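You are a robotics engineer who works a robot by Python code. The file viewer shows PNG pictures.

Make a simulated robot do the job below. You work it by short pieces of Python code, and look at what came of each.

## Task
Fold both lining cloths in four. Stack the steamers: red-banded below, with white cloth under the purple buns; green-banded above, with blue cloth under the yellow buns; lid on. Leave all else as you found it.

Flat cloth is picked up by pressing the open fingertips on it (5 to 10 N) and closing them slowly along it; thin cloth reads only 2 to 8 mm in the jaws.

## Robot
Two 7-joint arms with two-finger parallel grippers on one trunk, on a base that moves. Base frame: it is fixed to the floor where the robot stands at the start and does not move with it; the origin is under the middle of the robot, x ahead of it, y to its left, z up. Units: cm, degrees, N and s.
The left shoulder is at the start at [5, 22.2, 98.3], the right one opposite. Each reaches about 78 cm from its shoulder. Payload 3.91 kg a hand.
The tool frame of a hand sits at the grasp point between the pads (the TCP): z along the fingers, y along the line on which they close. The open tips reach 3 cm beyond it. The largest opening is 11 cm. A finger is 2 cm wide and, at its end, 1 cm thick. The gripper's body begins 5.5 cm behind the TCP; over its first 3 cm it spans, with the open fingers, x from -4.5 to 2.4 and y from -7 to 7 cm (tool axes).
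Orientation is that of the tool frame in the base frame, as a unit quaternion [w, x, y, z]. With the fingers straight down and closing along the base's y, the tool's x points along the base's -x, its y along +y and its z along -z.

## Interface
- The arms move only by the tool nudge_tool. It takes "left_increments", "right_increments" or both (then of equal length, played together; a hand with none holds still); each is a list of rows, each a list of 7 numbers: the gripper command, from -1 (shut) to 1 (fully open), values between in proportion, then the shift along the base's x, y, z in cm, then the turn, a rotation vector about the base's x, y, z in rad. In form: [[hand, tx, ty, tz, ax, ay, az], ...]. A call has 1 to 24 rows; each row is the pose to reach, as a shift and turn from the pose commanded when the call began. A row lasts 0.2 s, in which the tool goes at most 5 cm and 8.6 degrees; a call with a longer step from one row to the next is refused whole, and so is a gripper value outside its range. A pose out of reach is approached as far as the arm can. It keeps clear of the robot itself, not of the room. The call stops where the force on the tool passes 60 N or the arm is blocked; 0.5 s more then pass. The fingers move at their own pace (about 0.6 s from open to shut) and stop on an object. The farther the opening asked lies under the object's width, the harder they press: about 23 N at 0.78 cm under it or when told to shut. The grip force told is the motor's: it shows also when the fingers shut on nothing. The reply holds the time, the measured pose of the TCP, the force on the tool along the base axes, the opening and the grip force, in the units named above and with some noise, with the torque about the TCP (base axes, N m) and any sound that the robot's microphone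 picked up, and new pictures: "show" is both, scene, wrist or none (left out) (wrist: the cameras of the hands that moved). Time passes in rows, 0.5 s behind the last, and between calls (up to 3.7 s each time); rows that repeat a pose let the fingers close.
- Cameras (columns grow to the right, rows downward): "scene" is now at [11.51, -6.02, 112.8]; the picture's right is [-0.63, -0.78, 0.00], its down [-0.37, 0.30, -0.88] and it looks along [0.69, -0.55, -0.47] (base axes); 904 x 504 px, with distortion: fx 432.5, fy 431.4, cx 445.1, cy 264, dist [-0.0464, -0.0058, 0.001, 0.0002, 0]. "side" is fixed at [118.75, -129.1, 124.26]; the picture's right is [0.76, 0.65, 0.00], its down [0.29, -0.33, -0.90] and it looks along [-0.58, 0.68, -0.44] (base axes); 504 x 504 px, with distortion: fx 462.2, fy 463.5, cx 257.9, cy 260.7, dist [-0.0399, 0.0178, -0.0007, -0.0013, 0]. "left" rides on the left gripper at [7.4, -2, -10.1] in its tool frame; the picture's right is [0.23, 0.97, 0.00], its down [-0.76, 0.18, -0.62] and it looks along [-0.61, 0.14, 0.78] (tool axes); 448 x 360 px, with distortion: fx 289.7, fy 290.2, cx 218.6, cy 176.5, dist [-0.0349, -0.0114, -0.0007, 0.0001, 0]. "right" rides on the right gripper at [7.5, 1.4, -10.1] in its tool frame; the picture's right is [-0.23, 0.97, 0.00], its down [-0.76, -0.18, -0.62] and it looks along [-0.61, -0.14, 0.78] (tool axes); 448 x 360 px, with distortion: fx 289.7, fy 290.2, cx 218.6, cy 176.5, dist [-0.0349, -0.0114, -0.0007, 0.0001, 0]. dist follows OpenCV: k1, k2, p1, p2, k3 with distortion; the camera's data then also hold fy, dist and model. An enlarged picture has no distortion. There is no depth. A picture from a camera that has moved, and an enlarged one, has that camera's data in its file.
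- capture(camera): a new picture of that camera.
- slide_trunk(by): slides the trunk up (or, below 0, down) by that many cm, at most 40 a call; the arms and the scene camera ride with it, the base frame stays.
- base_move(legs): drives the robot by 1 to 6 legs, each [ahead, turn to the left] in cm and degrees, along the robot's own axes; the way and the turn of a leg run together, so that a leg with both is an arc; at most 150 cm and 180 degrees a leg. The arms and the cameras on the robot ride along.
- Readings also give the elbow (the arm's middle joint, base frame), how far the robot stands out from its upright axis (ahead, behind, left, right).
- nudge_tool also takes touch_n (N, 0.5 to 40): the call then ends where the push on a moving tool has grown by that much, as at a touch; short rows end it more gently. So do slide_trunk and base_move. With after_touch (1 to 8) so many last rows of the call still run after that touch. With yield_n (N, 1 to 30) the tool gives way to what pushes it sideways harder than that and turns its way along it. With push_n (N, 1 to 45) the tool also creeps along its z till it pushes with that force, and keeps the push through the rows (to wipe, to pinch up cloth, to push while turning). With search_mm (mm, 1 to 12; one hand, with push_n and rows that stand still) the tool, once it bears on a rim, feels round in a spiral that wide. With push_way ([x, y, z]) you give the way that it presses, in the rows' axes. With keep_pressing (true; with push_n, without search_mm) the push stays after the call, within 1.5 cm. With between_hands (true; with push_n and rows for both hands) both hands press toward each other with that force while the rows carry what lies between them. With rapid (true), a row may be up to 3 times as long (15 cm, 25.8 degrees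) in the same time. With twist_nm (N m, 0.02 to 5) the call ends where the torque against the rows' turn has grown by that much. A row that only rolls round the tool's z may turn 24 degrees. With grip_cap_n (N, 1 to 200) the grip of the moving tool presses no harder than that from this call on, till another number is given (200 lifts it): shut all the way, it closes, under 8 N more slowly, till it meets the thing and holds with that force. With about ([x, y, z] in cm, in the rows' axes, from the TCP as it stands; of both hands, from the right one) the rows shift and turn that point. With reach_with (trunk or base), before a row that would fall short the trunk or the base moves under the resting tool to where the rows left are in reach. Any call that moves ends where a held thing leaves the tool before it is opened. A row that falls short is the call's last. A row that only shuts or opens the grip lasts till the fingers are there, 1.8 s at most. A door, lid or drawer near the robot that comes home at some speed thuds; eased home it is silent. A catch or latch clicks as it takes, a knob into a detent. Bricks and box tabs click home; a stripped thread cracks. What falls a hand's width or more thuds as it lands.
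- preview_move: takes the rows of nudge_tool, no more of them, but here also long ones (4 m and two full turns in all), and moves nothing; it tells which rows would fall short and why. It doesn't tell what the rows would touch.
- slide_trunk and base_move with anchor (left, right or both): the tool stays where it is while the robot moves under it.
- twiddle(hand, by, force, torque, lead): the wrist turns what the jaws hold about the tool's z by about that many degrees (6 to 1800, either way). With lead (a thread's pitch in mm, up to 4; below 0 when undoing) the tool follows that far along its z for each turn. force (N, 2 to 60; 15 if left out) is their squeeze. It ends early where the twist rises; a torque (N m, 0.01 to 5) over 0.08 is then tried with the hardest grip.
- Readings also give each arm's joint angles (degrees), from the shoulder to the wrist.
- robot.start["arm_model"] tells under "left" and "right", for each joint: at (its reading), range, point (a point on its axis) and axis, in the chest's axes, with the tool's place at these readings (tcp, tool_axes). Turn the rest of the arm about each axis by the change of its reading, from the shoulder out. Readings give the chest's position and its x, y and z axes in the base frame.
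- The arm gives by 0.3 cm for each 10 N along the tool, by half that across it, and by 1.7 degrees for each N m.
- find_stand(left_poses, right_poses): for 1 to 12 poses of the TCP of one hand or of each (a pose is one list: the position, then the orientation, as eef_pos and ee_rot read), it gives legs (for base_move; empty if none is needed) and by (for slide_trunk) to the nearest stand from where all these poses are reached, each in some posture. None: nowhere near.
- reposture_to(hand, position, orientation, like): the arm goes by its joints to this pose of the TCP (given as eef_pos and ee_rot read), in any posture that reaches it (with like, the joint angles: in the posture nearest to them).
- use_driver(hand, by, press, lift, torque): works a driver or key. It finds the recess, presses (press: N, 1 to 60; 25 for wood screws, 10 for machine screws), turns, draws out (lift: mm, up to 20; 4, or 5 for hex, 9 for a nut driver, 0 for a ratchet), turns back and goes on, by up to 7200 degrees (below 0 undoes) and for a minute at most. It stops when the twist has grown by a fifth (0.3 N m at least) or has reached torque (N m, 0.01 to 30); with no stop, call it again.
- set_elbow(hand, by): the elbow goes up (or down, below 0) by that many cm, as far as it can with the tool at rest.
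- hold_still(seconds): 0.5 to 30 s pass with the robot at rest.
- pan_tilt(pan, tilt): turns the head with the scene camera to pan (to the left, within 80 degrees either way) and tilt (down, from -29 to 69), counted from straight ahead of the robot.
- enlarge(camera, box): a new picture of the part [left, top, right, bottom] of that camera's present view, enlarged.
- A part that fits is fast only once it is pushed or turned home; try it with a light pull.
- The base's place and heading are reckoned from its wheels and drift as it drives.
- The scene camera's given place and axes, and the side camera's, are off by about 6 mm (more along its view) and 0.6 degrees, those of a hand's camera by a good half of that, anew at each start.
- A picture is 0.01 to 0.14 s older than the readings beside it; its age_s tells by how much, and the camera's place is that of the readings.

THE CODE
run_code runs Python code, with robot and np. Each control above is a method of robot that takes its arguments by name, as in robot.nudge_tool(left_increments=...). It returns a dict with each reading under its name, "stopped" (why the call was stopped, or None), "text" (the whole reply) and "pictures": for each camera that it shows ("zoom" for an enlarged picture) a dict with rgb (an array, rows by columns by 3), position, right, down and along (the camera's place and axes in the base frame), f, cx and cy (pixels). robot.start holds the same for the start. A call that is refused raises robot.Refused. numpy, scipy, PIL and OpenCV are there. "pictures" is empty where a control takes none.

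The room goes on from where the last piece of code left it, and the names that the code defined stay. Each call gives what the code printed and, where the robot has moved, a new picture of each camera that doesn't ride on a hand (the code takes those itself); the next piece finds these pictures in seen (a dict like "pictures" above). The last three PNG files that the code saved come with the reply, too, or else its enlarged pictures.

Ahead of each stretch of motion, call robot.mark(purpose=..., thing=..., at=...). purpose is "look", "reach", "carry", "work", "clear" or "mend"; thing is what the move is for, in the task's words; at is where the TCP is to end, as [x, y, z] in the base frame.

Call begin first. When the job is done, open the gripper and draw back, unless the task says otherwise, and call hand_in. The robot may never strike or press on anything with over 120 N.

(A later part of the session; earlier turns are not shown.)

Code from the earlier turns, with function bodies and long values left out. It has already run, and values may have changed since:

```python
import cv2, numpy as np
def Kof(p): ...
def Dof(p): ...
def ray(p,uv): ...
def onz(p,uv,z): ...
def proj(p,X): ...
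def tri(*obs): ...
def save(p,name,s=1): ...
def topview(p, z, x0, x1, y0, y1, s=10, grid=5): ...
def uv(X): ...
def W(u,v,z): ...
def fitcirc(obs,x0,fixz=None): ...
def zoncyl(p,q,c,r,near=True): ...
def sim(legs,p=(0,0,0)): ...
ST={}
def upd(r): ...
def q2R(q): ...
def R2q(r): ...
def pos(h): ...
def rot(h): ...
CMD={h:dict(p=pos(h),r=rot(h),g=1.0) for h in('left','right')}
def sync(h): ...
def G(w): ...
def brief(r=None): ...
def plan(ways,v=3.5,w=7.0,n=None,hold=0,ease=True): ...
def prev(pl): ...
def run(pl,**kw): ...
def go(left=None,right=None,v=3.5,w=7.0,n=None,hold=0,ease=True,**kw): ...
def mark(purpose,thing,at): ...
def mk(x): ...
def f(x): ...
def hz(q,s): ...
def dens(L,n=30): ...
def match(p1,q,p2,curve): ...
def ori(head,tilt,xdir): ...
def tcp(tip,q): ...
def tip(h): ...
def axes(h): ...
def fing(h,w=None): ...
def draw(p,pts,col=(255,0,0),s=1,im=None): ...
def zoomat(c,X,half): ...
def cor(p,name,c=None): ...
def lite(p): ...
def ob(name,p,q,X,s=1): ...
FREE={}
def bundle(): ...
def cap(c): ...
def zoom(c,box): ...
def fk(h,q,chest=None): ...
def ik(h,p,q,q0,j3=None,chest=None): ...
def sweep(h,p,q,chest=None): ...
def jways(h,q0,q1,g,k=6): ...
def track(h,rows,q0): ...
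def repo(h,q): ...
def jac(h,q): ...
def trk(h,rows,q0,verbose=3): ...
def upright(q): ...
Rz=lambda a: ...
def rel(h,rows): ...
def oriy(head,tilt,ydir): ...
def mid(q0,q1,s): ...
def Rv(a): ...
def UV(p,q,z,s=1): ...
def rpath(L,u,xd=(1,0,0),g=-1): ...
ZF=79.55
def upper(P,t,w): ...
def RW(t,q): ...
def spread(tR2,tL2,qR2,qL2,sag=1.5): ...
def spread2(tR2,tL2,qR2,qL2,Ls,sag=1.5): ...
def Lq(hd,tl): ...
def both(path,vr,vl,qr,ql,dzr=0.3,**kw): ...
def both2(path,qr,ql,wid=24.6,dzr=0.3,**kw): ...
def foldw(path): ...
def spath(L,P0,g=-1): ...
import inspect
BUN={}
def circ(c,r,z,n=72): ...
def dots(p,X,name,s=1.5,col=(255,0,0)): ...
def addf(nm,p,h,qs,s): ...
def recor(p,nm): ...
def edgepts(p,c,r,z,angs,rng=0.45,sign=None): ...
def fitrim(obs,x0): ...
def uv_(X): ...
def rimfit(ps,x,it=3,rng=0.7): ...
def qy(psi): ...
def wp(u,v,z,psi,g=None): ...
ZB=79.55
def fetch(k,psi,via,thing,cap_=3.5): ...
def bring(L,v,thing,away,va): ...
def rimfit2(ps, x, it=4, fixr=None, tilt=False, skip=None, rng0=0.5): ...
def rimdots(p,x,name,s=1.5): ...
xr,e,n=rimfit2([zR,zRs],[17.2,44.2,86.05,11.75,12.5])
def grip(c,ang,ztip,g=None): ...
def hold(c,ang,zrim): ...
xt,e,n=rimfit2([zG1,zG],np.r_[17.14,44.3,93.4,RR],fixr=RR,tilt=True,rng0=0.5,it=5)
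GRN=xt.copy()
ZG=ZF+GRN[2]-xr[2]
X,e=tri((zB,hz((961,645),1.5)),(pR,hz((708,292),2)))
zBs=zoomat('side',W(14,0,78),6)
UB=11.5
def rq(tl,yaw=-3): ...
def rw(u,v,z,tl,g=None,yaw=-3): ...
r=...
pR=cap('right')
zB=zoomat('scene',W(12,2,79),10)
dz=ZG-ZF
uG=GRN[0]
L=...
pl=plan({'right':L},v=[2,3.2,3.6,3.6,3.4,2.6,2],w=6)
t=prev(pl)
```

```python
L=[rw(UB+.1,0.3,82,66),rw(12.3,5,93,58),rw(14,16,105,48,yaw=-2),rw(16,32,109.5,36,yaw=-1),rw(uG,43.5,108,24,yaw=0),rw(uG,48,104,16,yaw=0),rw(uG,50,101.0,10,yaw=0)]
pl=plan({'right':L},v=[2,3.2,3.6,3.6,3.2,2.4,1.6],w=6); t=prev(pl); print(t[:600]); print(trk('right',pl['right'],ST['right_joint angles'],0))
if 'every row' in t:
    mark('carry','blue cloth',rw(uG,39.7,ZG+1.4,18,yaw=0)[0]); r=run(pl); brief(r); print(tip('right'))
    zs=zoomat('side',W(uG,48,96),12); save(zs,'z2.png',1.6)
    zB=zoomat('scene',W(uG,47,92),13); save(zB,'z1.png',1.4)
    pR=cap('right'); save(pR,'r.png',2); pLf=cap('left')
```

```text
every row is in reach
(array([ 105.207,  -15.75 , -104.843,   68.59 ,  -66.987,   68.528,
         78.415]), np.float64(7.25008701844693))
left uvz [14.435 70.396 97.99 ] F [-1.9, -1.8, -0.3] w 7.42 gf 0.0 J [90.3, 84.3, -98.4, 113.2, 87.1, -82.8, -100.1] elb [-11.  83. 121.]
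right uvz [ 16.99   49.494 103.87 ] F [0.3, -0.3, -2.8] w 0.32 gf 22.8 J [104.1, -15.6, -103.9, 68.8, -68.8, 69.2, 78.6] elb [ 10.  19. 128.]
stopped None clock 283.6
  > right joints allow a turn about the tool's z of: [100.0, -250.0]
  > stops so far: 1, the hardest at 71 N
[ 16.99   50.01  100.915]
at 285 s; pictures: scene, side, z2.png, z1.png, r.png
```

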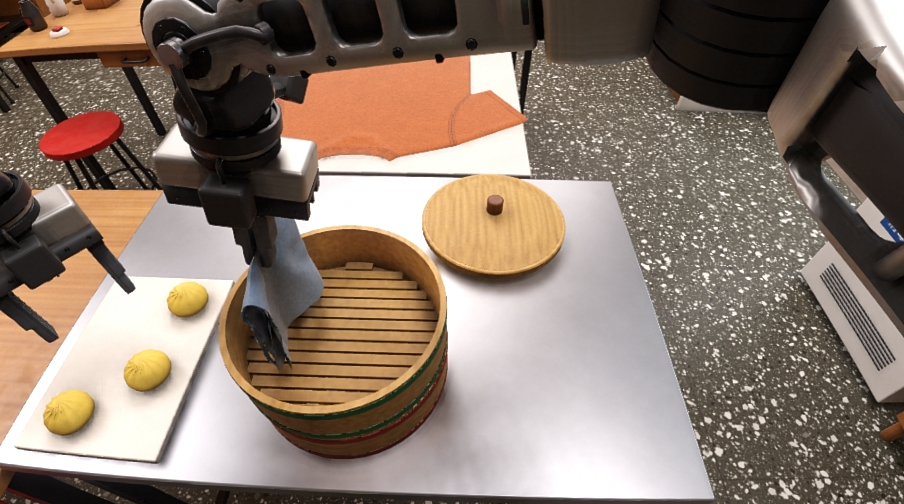

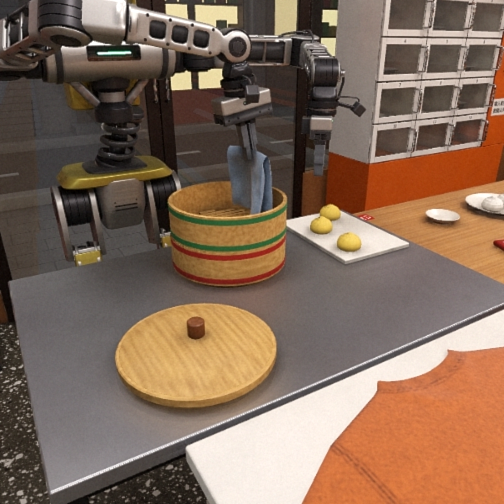

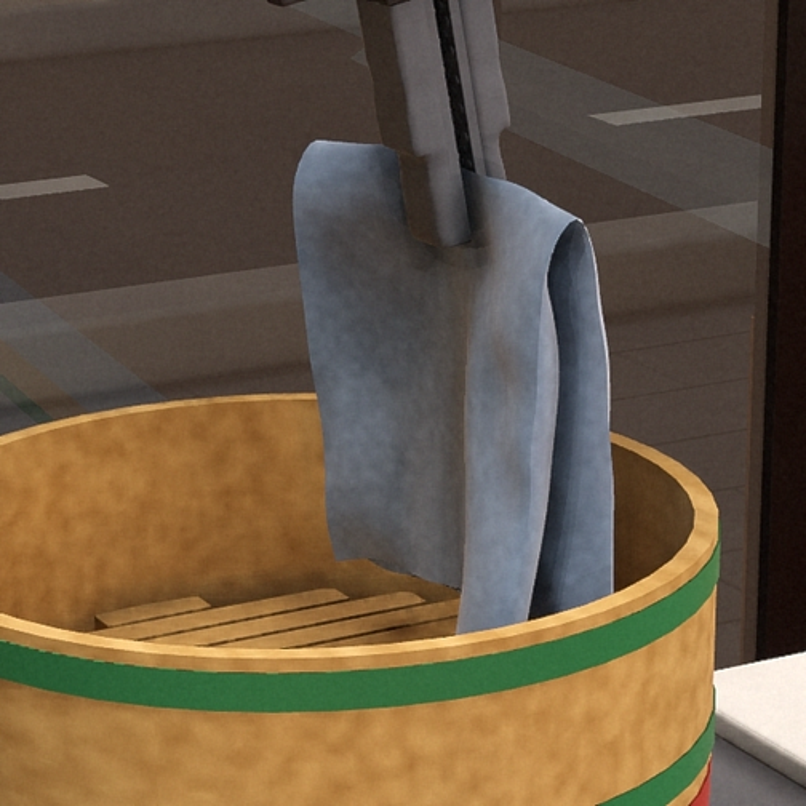

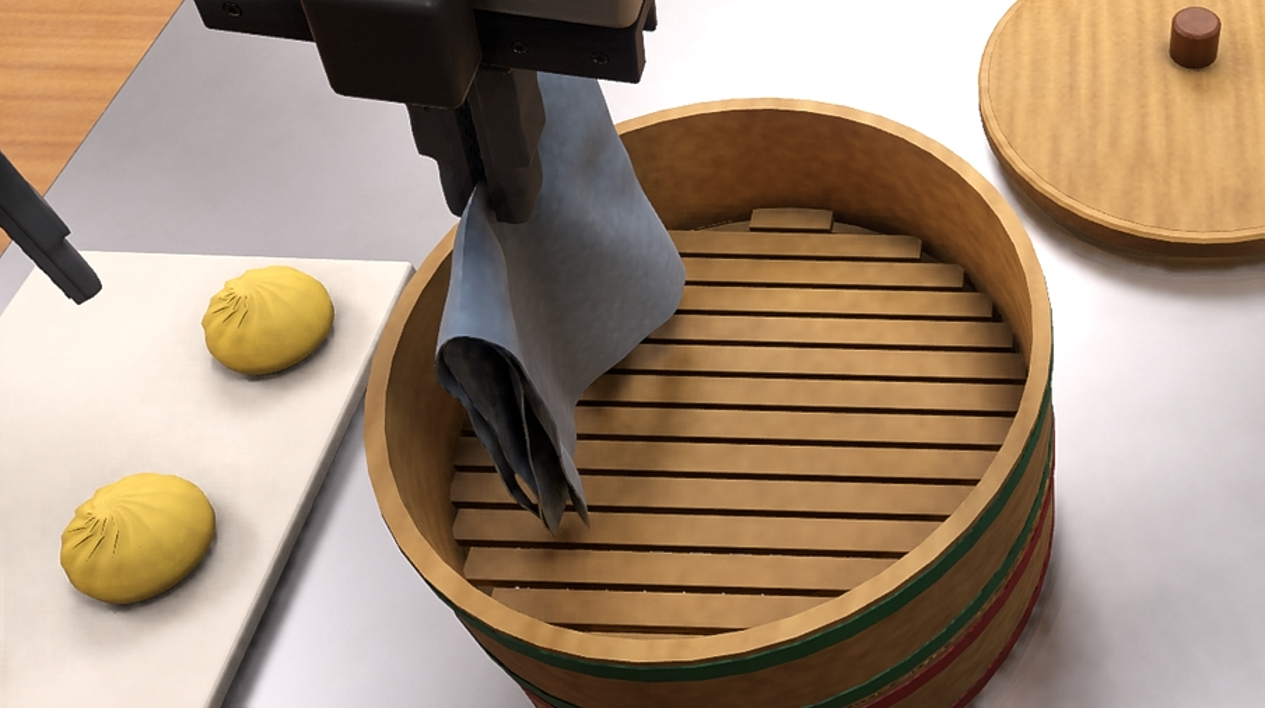

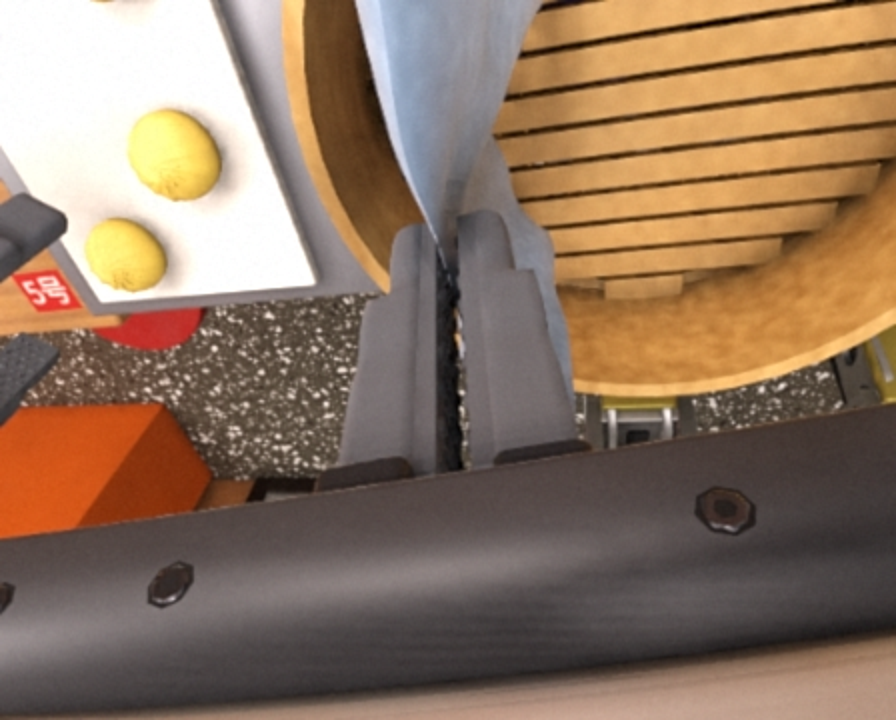

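```python
X,e=tri((zB,hz((589,528),1.4)),(zs,hz((336,560),1.6))); print('near bottom corner',uv(X),e)
X,e=tri((zB,hz((576,405),1.4)),(pR,hz((494,137),2))); print('bottom middle',uv(X),e)
for q in[(685,275),(676,313),(640,345),(576,405),(555,533)]: print(q,[UV(zB,q,z_,1.4)[:2] for z_ in(88.5,90)])
z3=zoomat('scene',W(uG,49,91),7); save(z3,'z1.png',1.5)
save(pLf,'l.png',2)
z4=zoom('right',[150,0,330,150]); save(z4,'r.png',2)
```

```text
near bottom corner [11.011 48.665 89.345] [0.02, 0.02]
bottom middle [15.935 50.401 89.837] [0.08, 0.08]
(685, 275) [array([23.394, 47.867]), array([22.259, 47.304])]
(676, 313) [array([21.365, 47.834]), array([20.298, 47.273])]
(640, 345) [array([19.704, 48.993]), array([18.693, 48.392])]
(576, 405) [array([16.759, 50.908]), array([15.847, 50.243])]
(555, 533) [array([11.206, 50.251]), array([10.483, 49.608])]
at 285 s; pictures: z1.png, l.png, r.png
```

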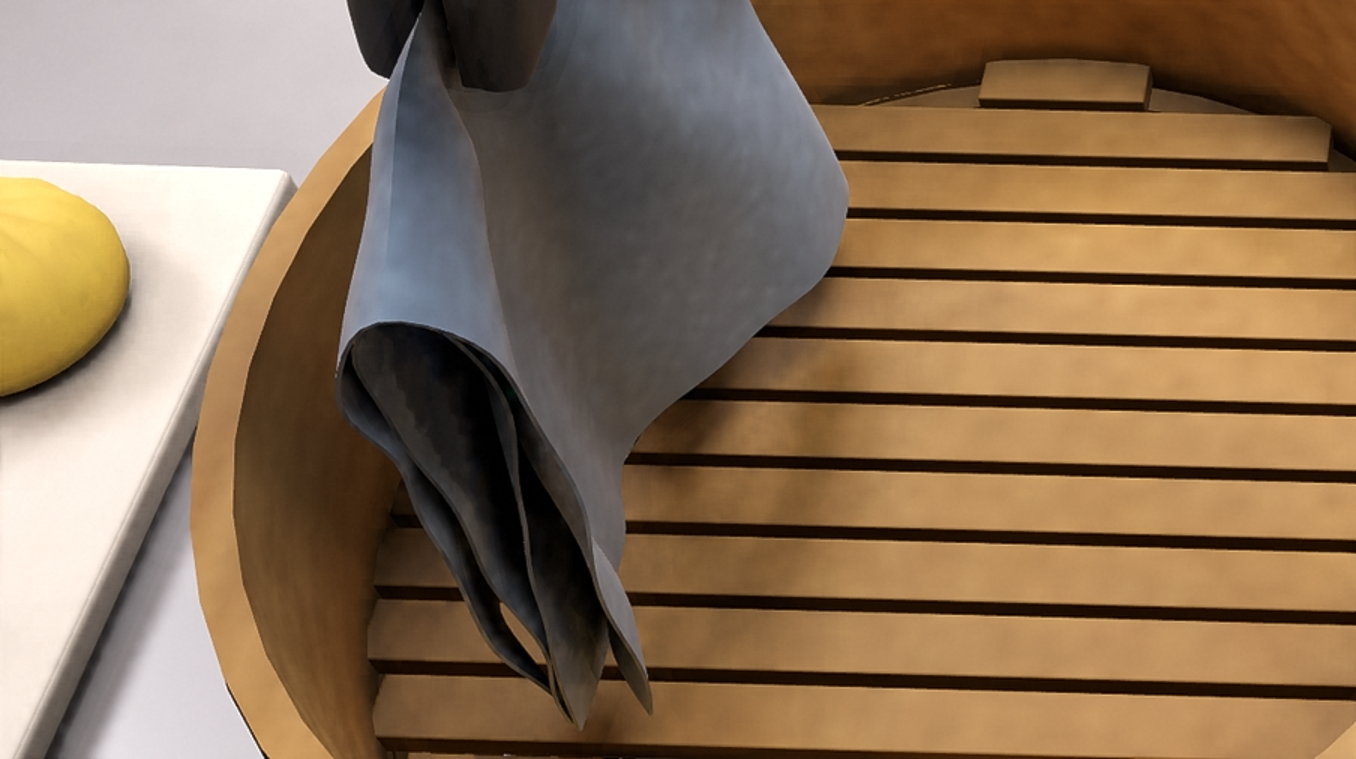

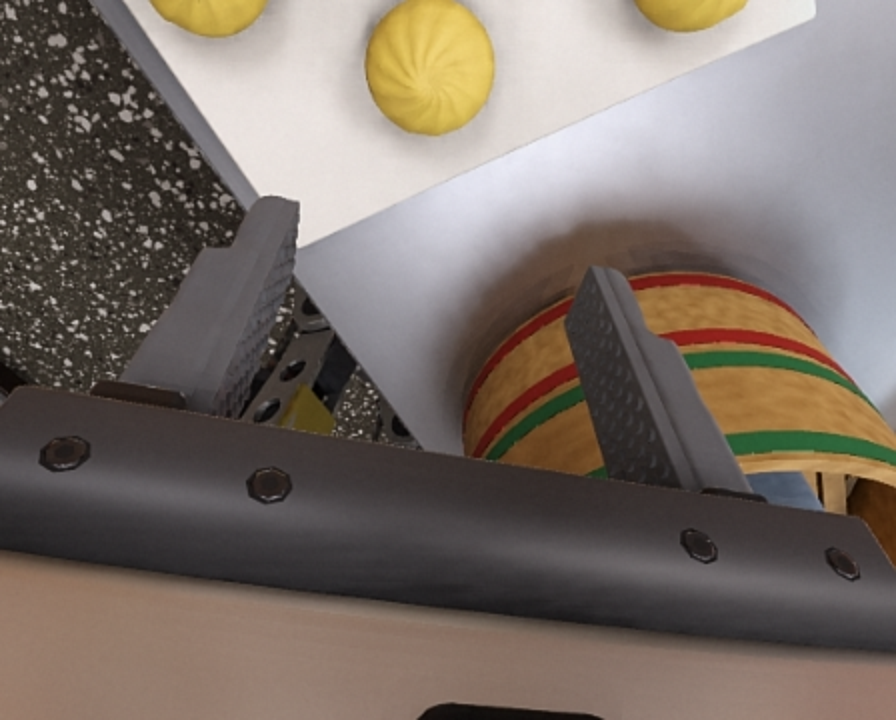

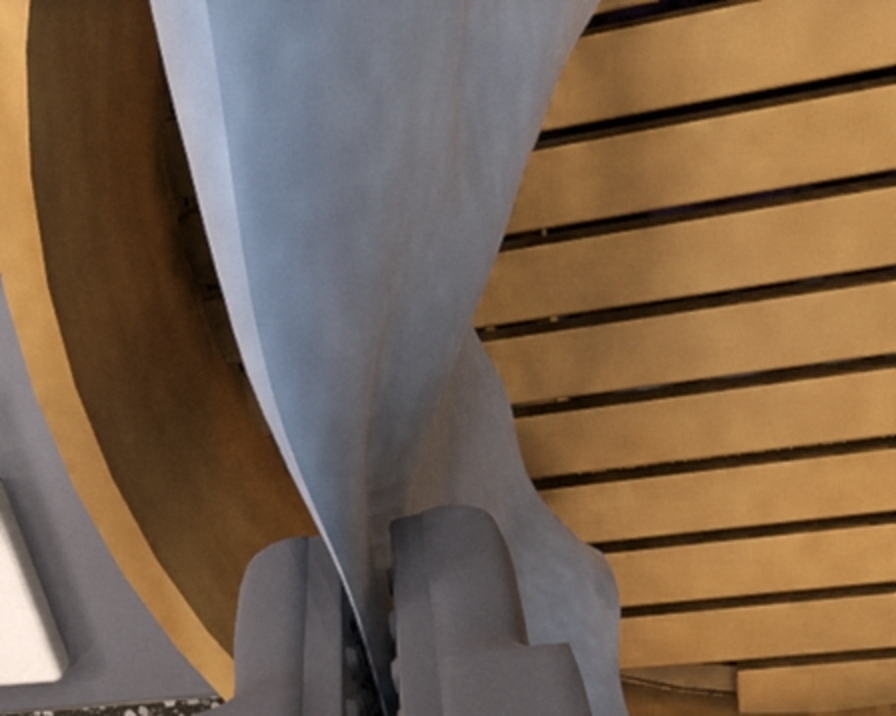

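```python
L=rpath([(51.3,99.6,10),(51.4,98.35,10),(47.9,97.0,12),(44.4,94.5,16),(41.5,91.4,18),(39.6,88.6,18)],uG+0.1)
pl=plan({'right':L},v=[1.0,1.0,1.3,1.5,1.5,1.2],w=4); t=prev(pl); print(t[:400]); print(trk('right',pl['right'],ST['right_joint angles'],0))
if 'every row' in t:
    r=run(pl); brief(r); print(tip('right'))
    zs=zoomat('side',W(uG,44,92),13); save(zs,'z2.png',1.6)
    zB=zoomat('scene',W(uG,44,90),12); save(zB,'z1.png',1.4)
    pR=cap('right'); save(pR,'r.png',2)
```

```text
every row is in reach
(array([  94.011,    5.964, -116.809,   92.109,  -83.646,   45.683,
         81.414]), np.float64(4.021363914701595))
left uvz [14.429 70.383 98.   ] F [-1.3, -1.5, -0.6] w 7.42 gf 0.0 J [90.5, 84.4, -98.2, 113.2, 87.2, -83.1, -100.1] elb [-11.  83. 121.]
right uvz [17.064 38.697 91.4  ] F [-0.4, -1.5, -1.8] w 0.32 gf 23.1 J [95.3, 5.4, -118.0, 92.6, -83.2, 44.7, 81.8] elb [ 12.   8. 123.]
stopped None clock 288.6
  > right joints allow a turn about the tool's z of: [90.0, -250.0]
  > stops so far: 1, the hardest at 71 N
[17.082 39.615 88.544]
at 289 s; pictures: scene, side, z2.png, z1.png, r.png
```

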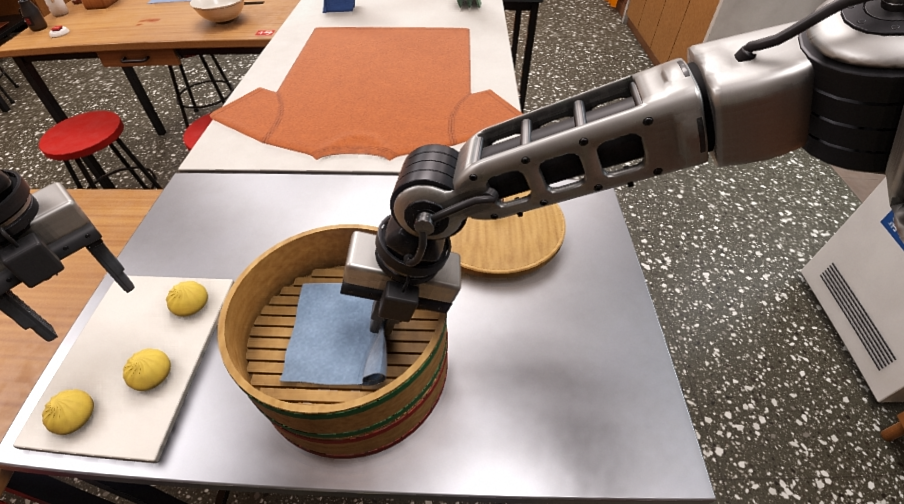

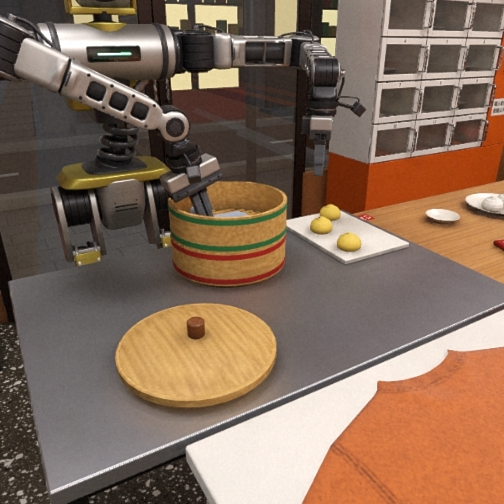

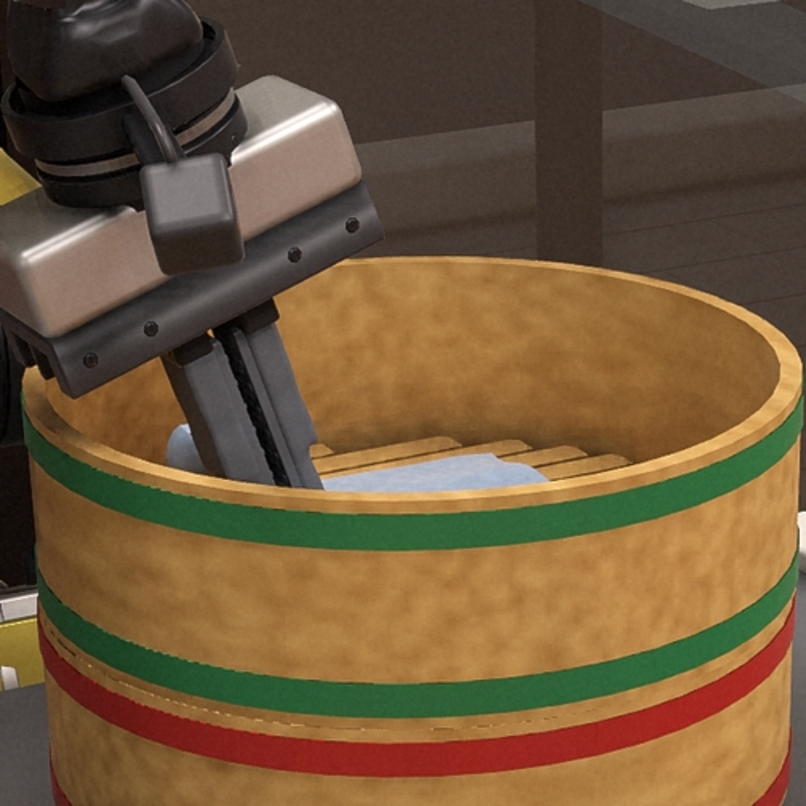

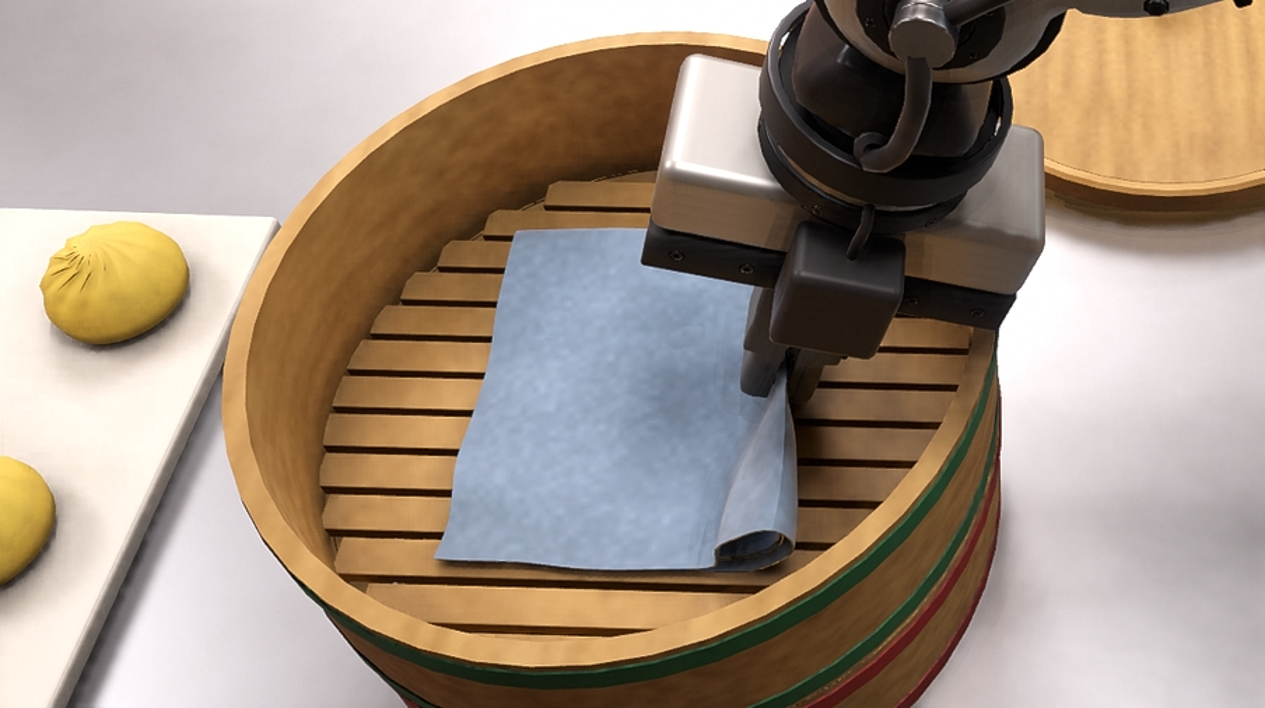

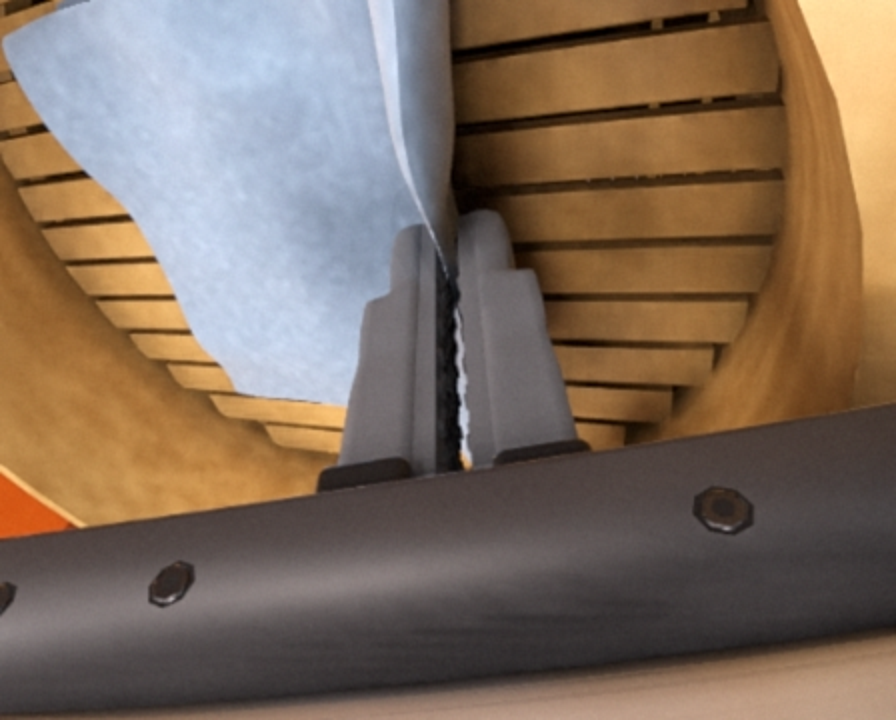

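```python
z3=zoomat('scene',W(13,40.5,88.5),4.5); save(z3,'z1.png',1.5)
z4=zoom('right',[90,0,270,145]); save(z4,'r.png',2)
z5=zoomat('side',W(12,40,90),5); save(z5,'z2.png',1.5)
for q in[(435,558),(515,230),(745,570)]: print(UV(zB,q,87.3,1.4))
```

```text
[10.47  50.501 87.3  ]
[24.308 51.089 87.3  ]
[10.267 40.057 87.3  ]
at 289 s; pictures: z1.png, r.png, z2.png
```

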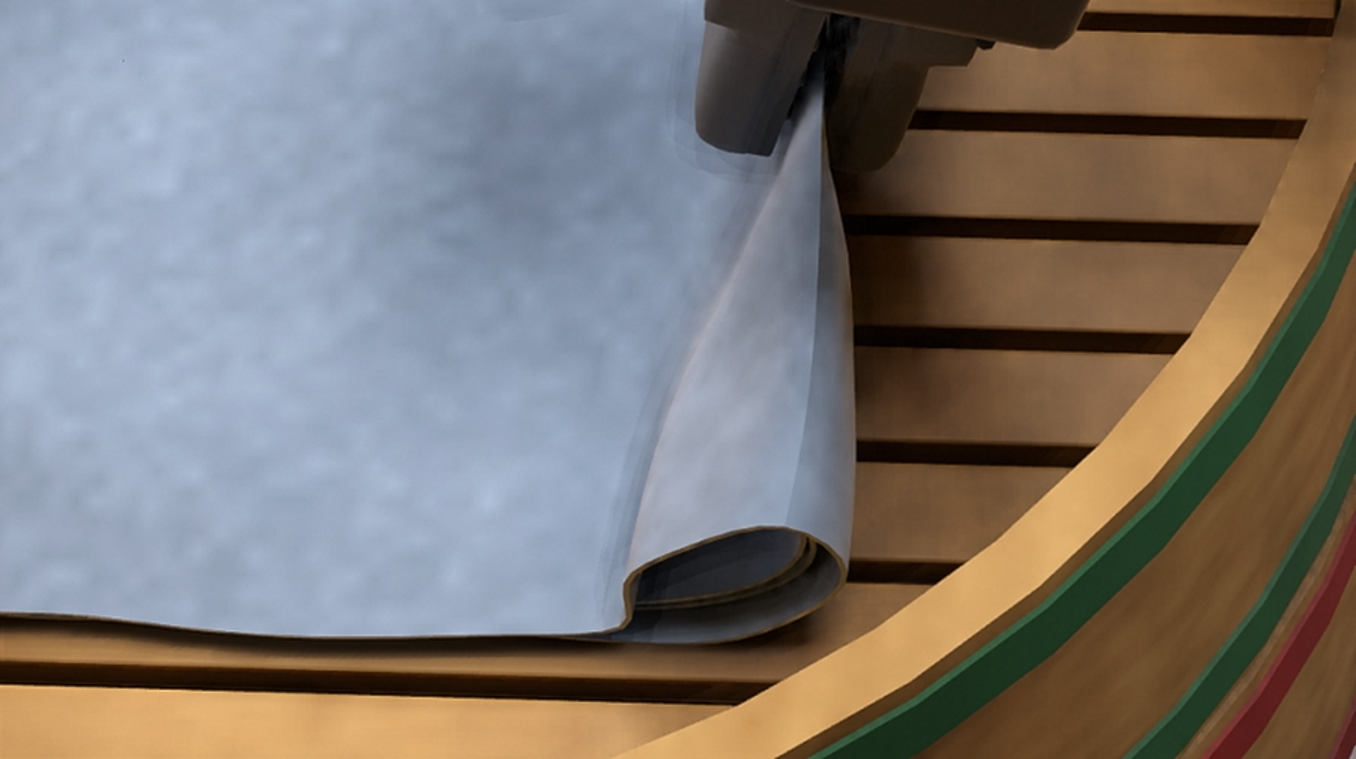

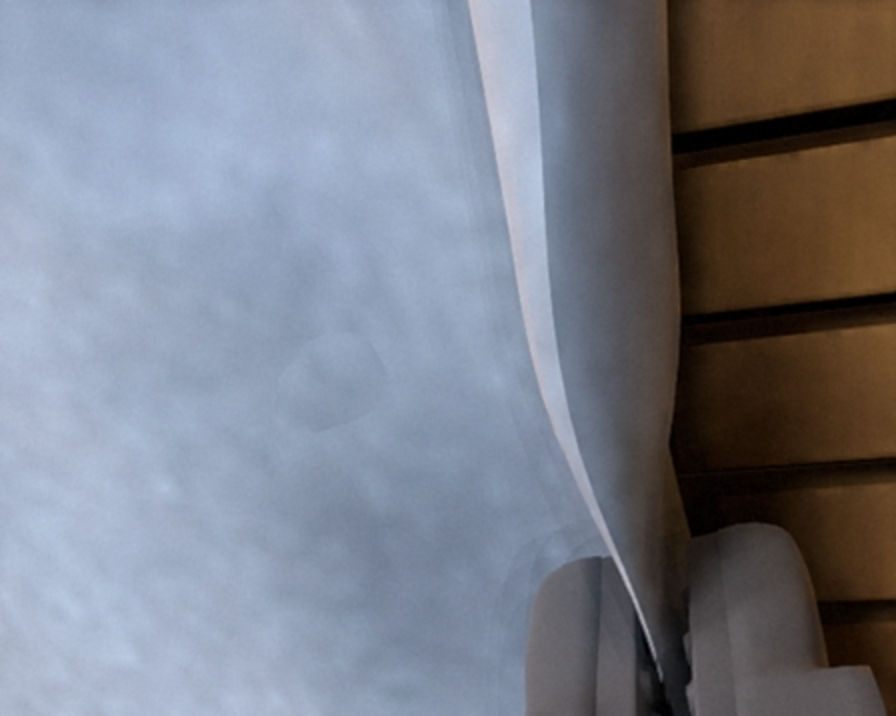

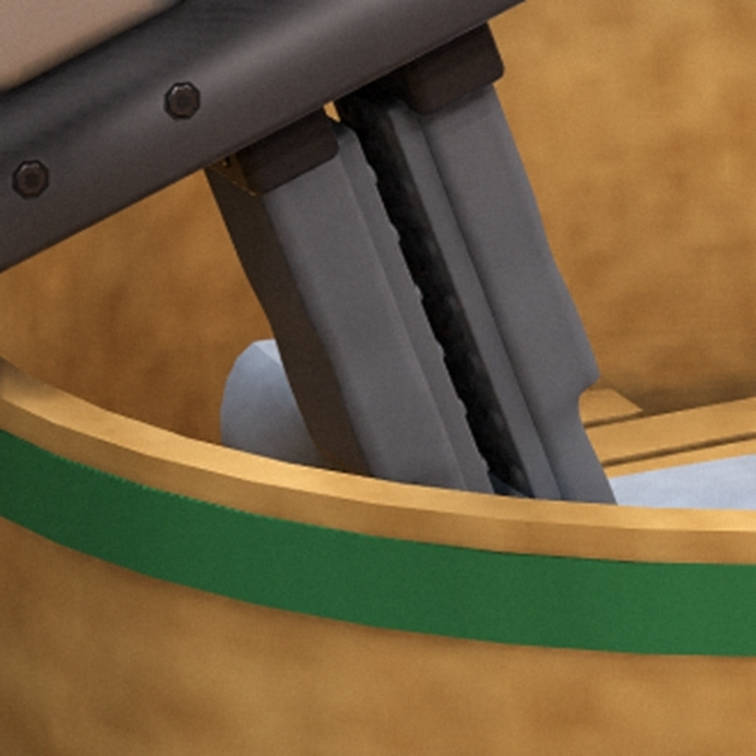

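```python
r=go(right=rpath([(39.6,88.25,18)],uG+0.1),n=2,ease=False)
L=rpath([(38.2,91.8,16),(34,99.2,12)],uG+0.1,g=G(3))
mark('clear','blue cloth',L[-1][0])
r=go(right=[(None,None,G(3))],n=1,hold=1,ease=False)
r=go(right=L,v=[1.4,3]); brief(r)
zB=zoomat('scene',W(uG,44,90),11); save(zB,'z1.png',1.4)
pR=cap('right'); save(pR,'r.png',2)
```

```text
left uvz [14.429 70.383 98.   ] F [-2.9, -1.7, -1.5] w 7.42 gf 0.1 J [90.5, 84.4, -98.2, 113.2, 87.3, -83.1, -100.1] elb [-11.  83. 121.]
right uvz [ 17.003  33.29  102.1  ] F [0.9, 0.3, -2.6] w 3.02 gf 0.1 J [108.6, 15.4, -111.2, 102.3, -73.1, 59.1, 78.7] elb [ 10.   3. 130.]
stopped None clock 292.1
  > right joints allow a turn about the tool's z of: [130.0, -250.0]
  > stops so far: 1, the hardest at 71 N
at 292 s; pictures: scene, side, z1.png, r.png
```

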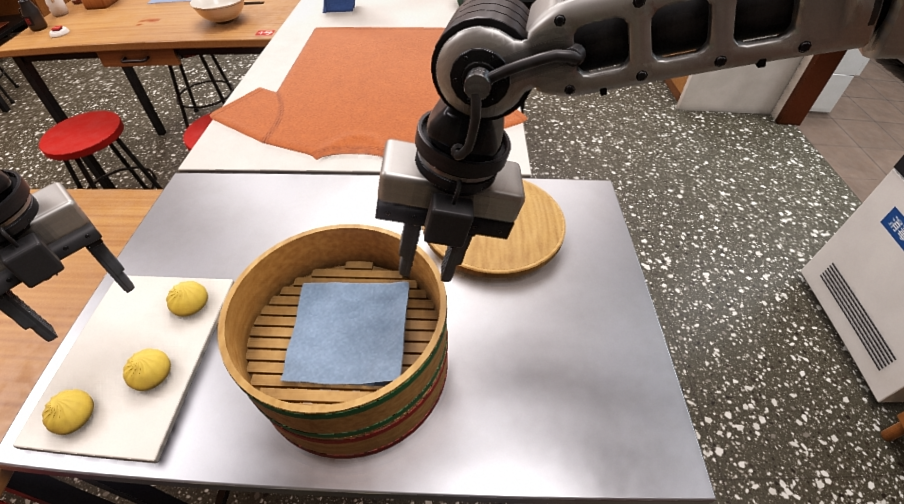

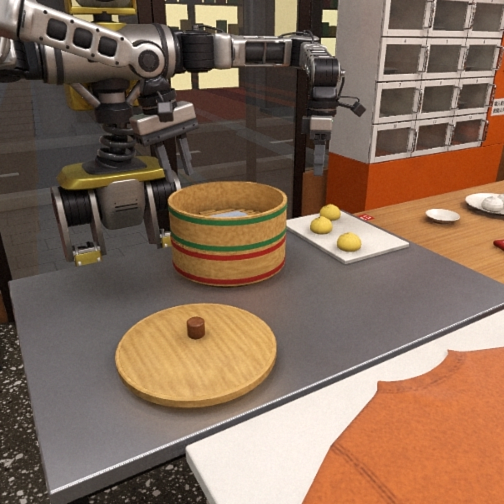

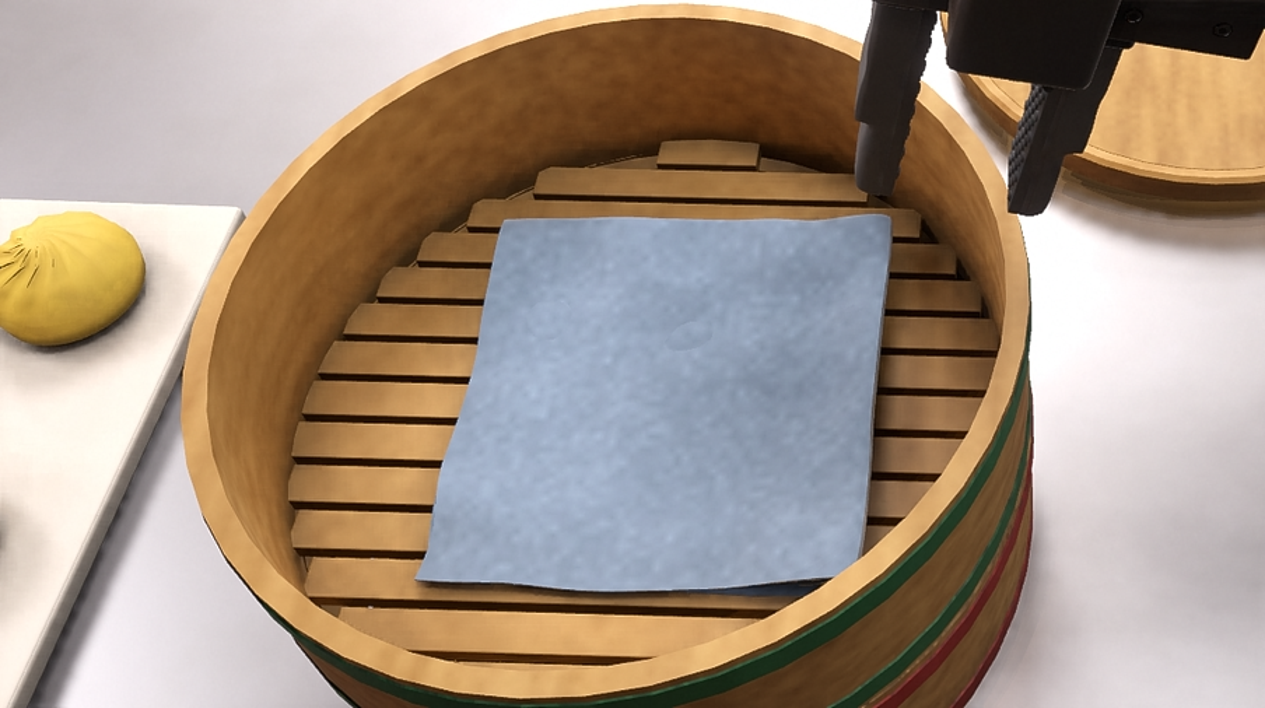

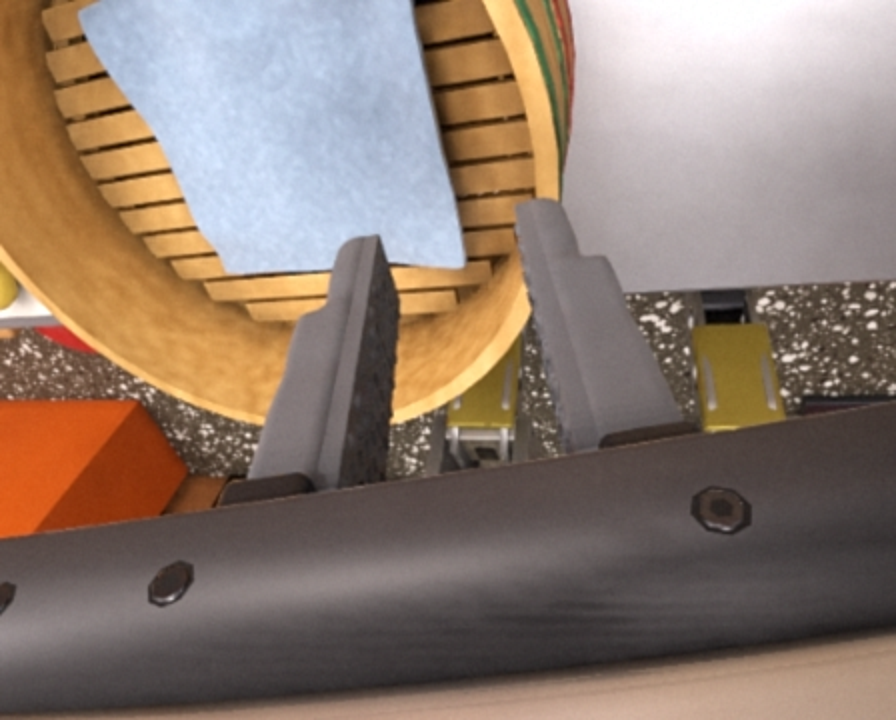

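```python
cs=[UV(zB,q,z_,1.4) for q,z_ in[((416,579),87.3),((505,220),88.2),((890,215),88.2),((858,575),88.2)]]; print(np.array(cs),np.mean(cs,0))
def blob(p,X):
    hsv=cv2.cvtColor(np.array(p['rgb'],np.uint8),cv2.COLOR_RGB2HSV); m=((hsv[...,0]>19)&(hsv[...,0]<33)&(hsv[...,1]>150)&(hsv[...,2]>50)).astype('u1')
    m=cv2.morphologyEx(m,cv2.MORPH_CLOSE,np.ones((5,5),'u1')); n,lab,st,ce=cv2.connectedComponentsWithStats(m); q=proj(p,X)[0]
    c=[i for i in range(1,n) if st[i,4]>800]; i=min(c,key=lambda i:np.linalg.norm(ce[i]-q))
    return uv(onz(p,ce[i],X[2])),st[i]
def lq(h,tl): return ori(h,tl,(0,0,1))
KN=uv(FREE['knob']); b=BUN['Y2']
Lr=[(tcp((24,27,100),mid(CMD['right']['r'],lq(13,26),.5)),mid(CMD['right']['r'],lq(13,26),.5),G(4.5)),(tcp((KN[0]-5,KN[1]-1.2,93),lq(13,26)),lq(13,26),G(6))]
Ll=[wp(b[0],b[1]-.6,90,50),wp(b[0],b[1],85.2,50,G(7.4))]
pl=plan({'left':Ll,'right':Lr},v=3.6); t=prev(pl); print(t[:400]); print(trk('right',pl['right'],ST['right_joint angles'],0))
if 'every row' in t:
    mark('reach','yellow bun',tcp((b[0],b[1],ZB),qy(50))); r=run(pl); brief(r)
    p=cap('left'); print(blob(p,W(b[0],b[1],80.5)),b); save(p,'l.png',2)
```

```text
[[10.487 50.435 87.3  ]
 [23.661 50.57  88.2  ]
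 [24.166 36.887 88.2  ]
 [10.488 36.791 88.2  ]] [17.201 43.671 87.975]
every row is in reach
(array([  97.649,   15.738, -120.301,   70.676,  -92.78 ,   46.486,
         46.492]), np.float64(26.69883573409085))
left uvz [14.526 71.714 88.21 ] F [-0.1, -3.0, 1.3] w 7.42 gf 0.0 J [84.8, 80.0, -110.8, 105.6, 81.8, -65.5, -101.6] elb [ -9.  83. 120.]
right uvz [38.406 22.642 95.63 ] F [0.4, -1.1, -2.4] w 6.02 gf 0.1 J [97.8, 15.9, -120.6, 71.4, -93.6, 46.3, 47.1] elb [ 11.   2. 124.]
stopped None clock 294.5
  > left joints allow a turn about the tool's z of: [70.0, -270.0]
  > right joints allow a turn about the tool's z of: [120.0, -220.0]
  > stops so far: 1, the hardest at 71 N
(array([13.897, 72.764, 80.5  ]), array([ 178,   45,   69,   88, 2908], dtype=int32)) [14.517 71.86  80.668]
at 295 s; pictures: scene, side, l.png
```

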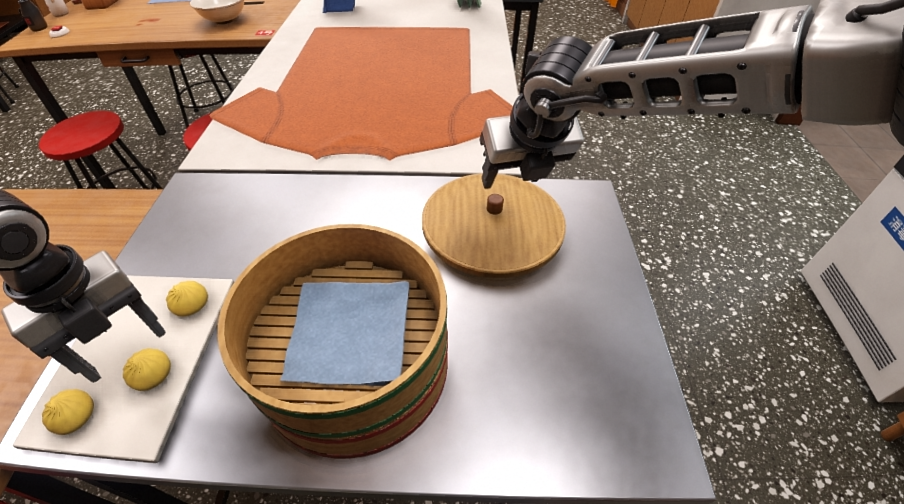

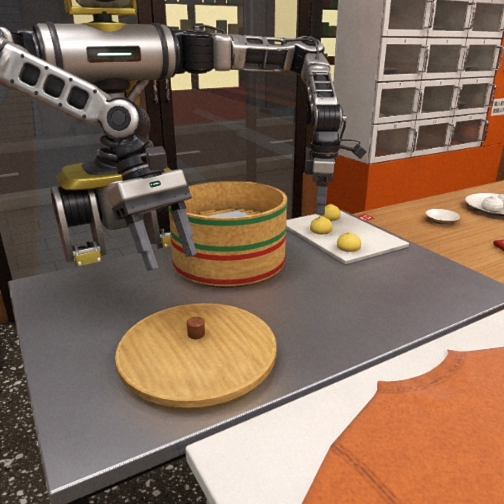

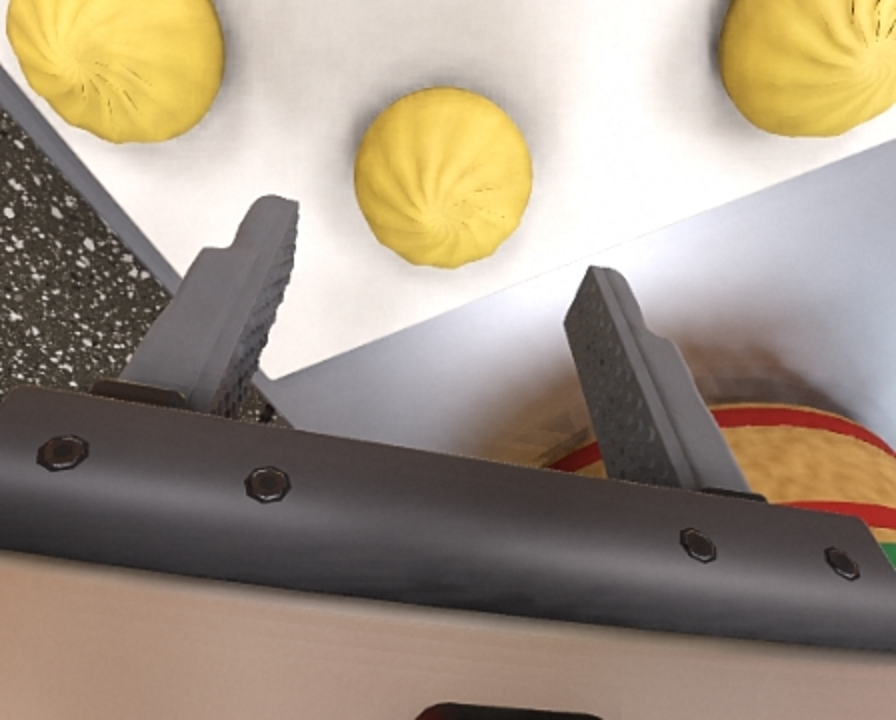

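```python
exec(inspect.getsource(blob).replace('hsv[...,1]>150','hsv[...,1]>85')) if False else None
def blob(p,X):
    hsv=cv2.cvtColor(np.array(p['rgb'],np.uint8),cv2.COLOR_RGB2HSV); m=((hsv[...,0]>19)&(hsv[...,0]<33)&(hsv[...,1]>85)&(hsv[...,2]>50)).astype('u1')
    m=cv2.morphologyEx(m,cv2.MORPH_CLOSE,np.ones((5,5),'u1')); n,lab,st,ce=cv2.connectedComponentsWithStats(m); q=proj(p,X)[0]
    c=[i for i in range(1,n) if st[i,4]>800]; i=min(c,key=lambda i:np.linalg.norm(ce[i]-q))
    return uv(onz(p,ce[i],X[2])),st[i]
def take(k,psi):
    b=BUN[k]; p=cap('left'); c,st=blob(p,W(b[0],b[1],80.6)); print('seen',c,st,'planned',b)
    assert np.linalg.norm(c[:2]-b[:2])<0.7 and st[4]>4500
    c=(c+b)/2; BUN[k]=c
    r=go(left=[wp(c[0],c[1],ZB,psi)],v=1.8); assert not r['stopped']
    r=go(left=[(None,None,-1)],n=1,hold=1,ease=False,grip_cap_n=3); print('w',ST['left_gripper_width'],ST['left_gripper_force'])
    assert 4.7<ST['left_gripper_width']<6.0
    return c
ZP=80.38+dz
b=take('Y2',50); t_=(20.4,41.25)
pa,pb=bring([wp(b[0],b[1]-0.2,85,50),wp(15.2,68.5,94,51),wp(16.6,60.5,98.6,54),wp(18.8,49,98.6,58),wp(t_[0]-.1,t_[1]+.6,94.5,60),wp(t_[0],t_[1],90.4,60),wp(t_[0],t_[1],ZP,60)],[2.4,3.6,3.8,3.8,3.4,2.2,1.2],'yellow bun',
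            [wp(t_[0],t_[1],93.4,60,G(7.0)),wp(t_[0]-2,t_[1]+5,97.5,55,G(7.3))],[2.4,3.2])
save(np.hstack([pa['rgb'],pb['rgb']]),'l0.png',1)
z=zoomat('scene',W(17,44,89),10); save(z,'z1.png',1.2)
p=cap('left'); save(p,'l.png',2)
```

```text
seen [14.841 72.273 80.6  ] [ 177   43   89   91 6319] planned [14.517 71.86  80.668]
w 5.14 5.9
every row is in reach [  84.   31. -104.  100.   82.  -74.  -48.] 26.959106924637283
w 5.02 [-2.5, -1.6, -0.5] [20.35  41.103 87.63 ]
left uvz [ 18.336  46.12  100.48 ] F [-1.8, -1.1, 0.2] w 7.42 gf 0.0 J [96.0, 43.6, -99.7, 112.6, 92.0, -82.9, -55.3] elb [  7.  72. 123.]
right uvz [38.396 22.638 95.64 ] F [1.5, -0.7, -1.9] w 6.02 gf 0.0 J [98.3, 15.8, -121.3, 71.5, -93.0, 45.9, 47.2] elb [ 11.   2. 124.]
stopped None clock 305.6
  > left joints allow a turn about the tool's z of: [110.0, -230.0]
  > stops so far: 1, the hardest at 71 N
at 306 s; pictures: scene, side, l0.png, z1.png, l.png
```

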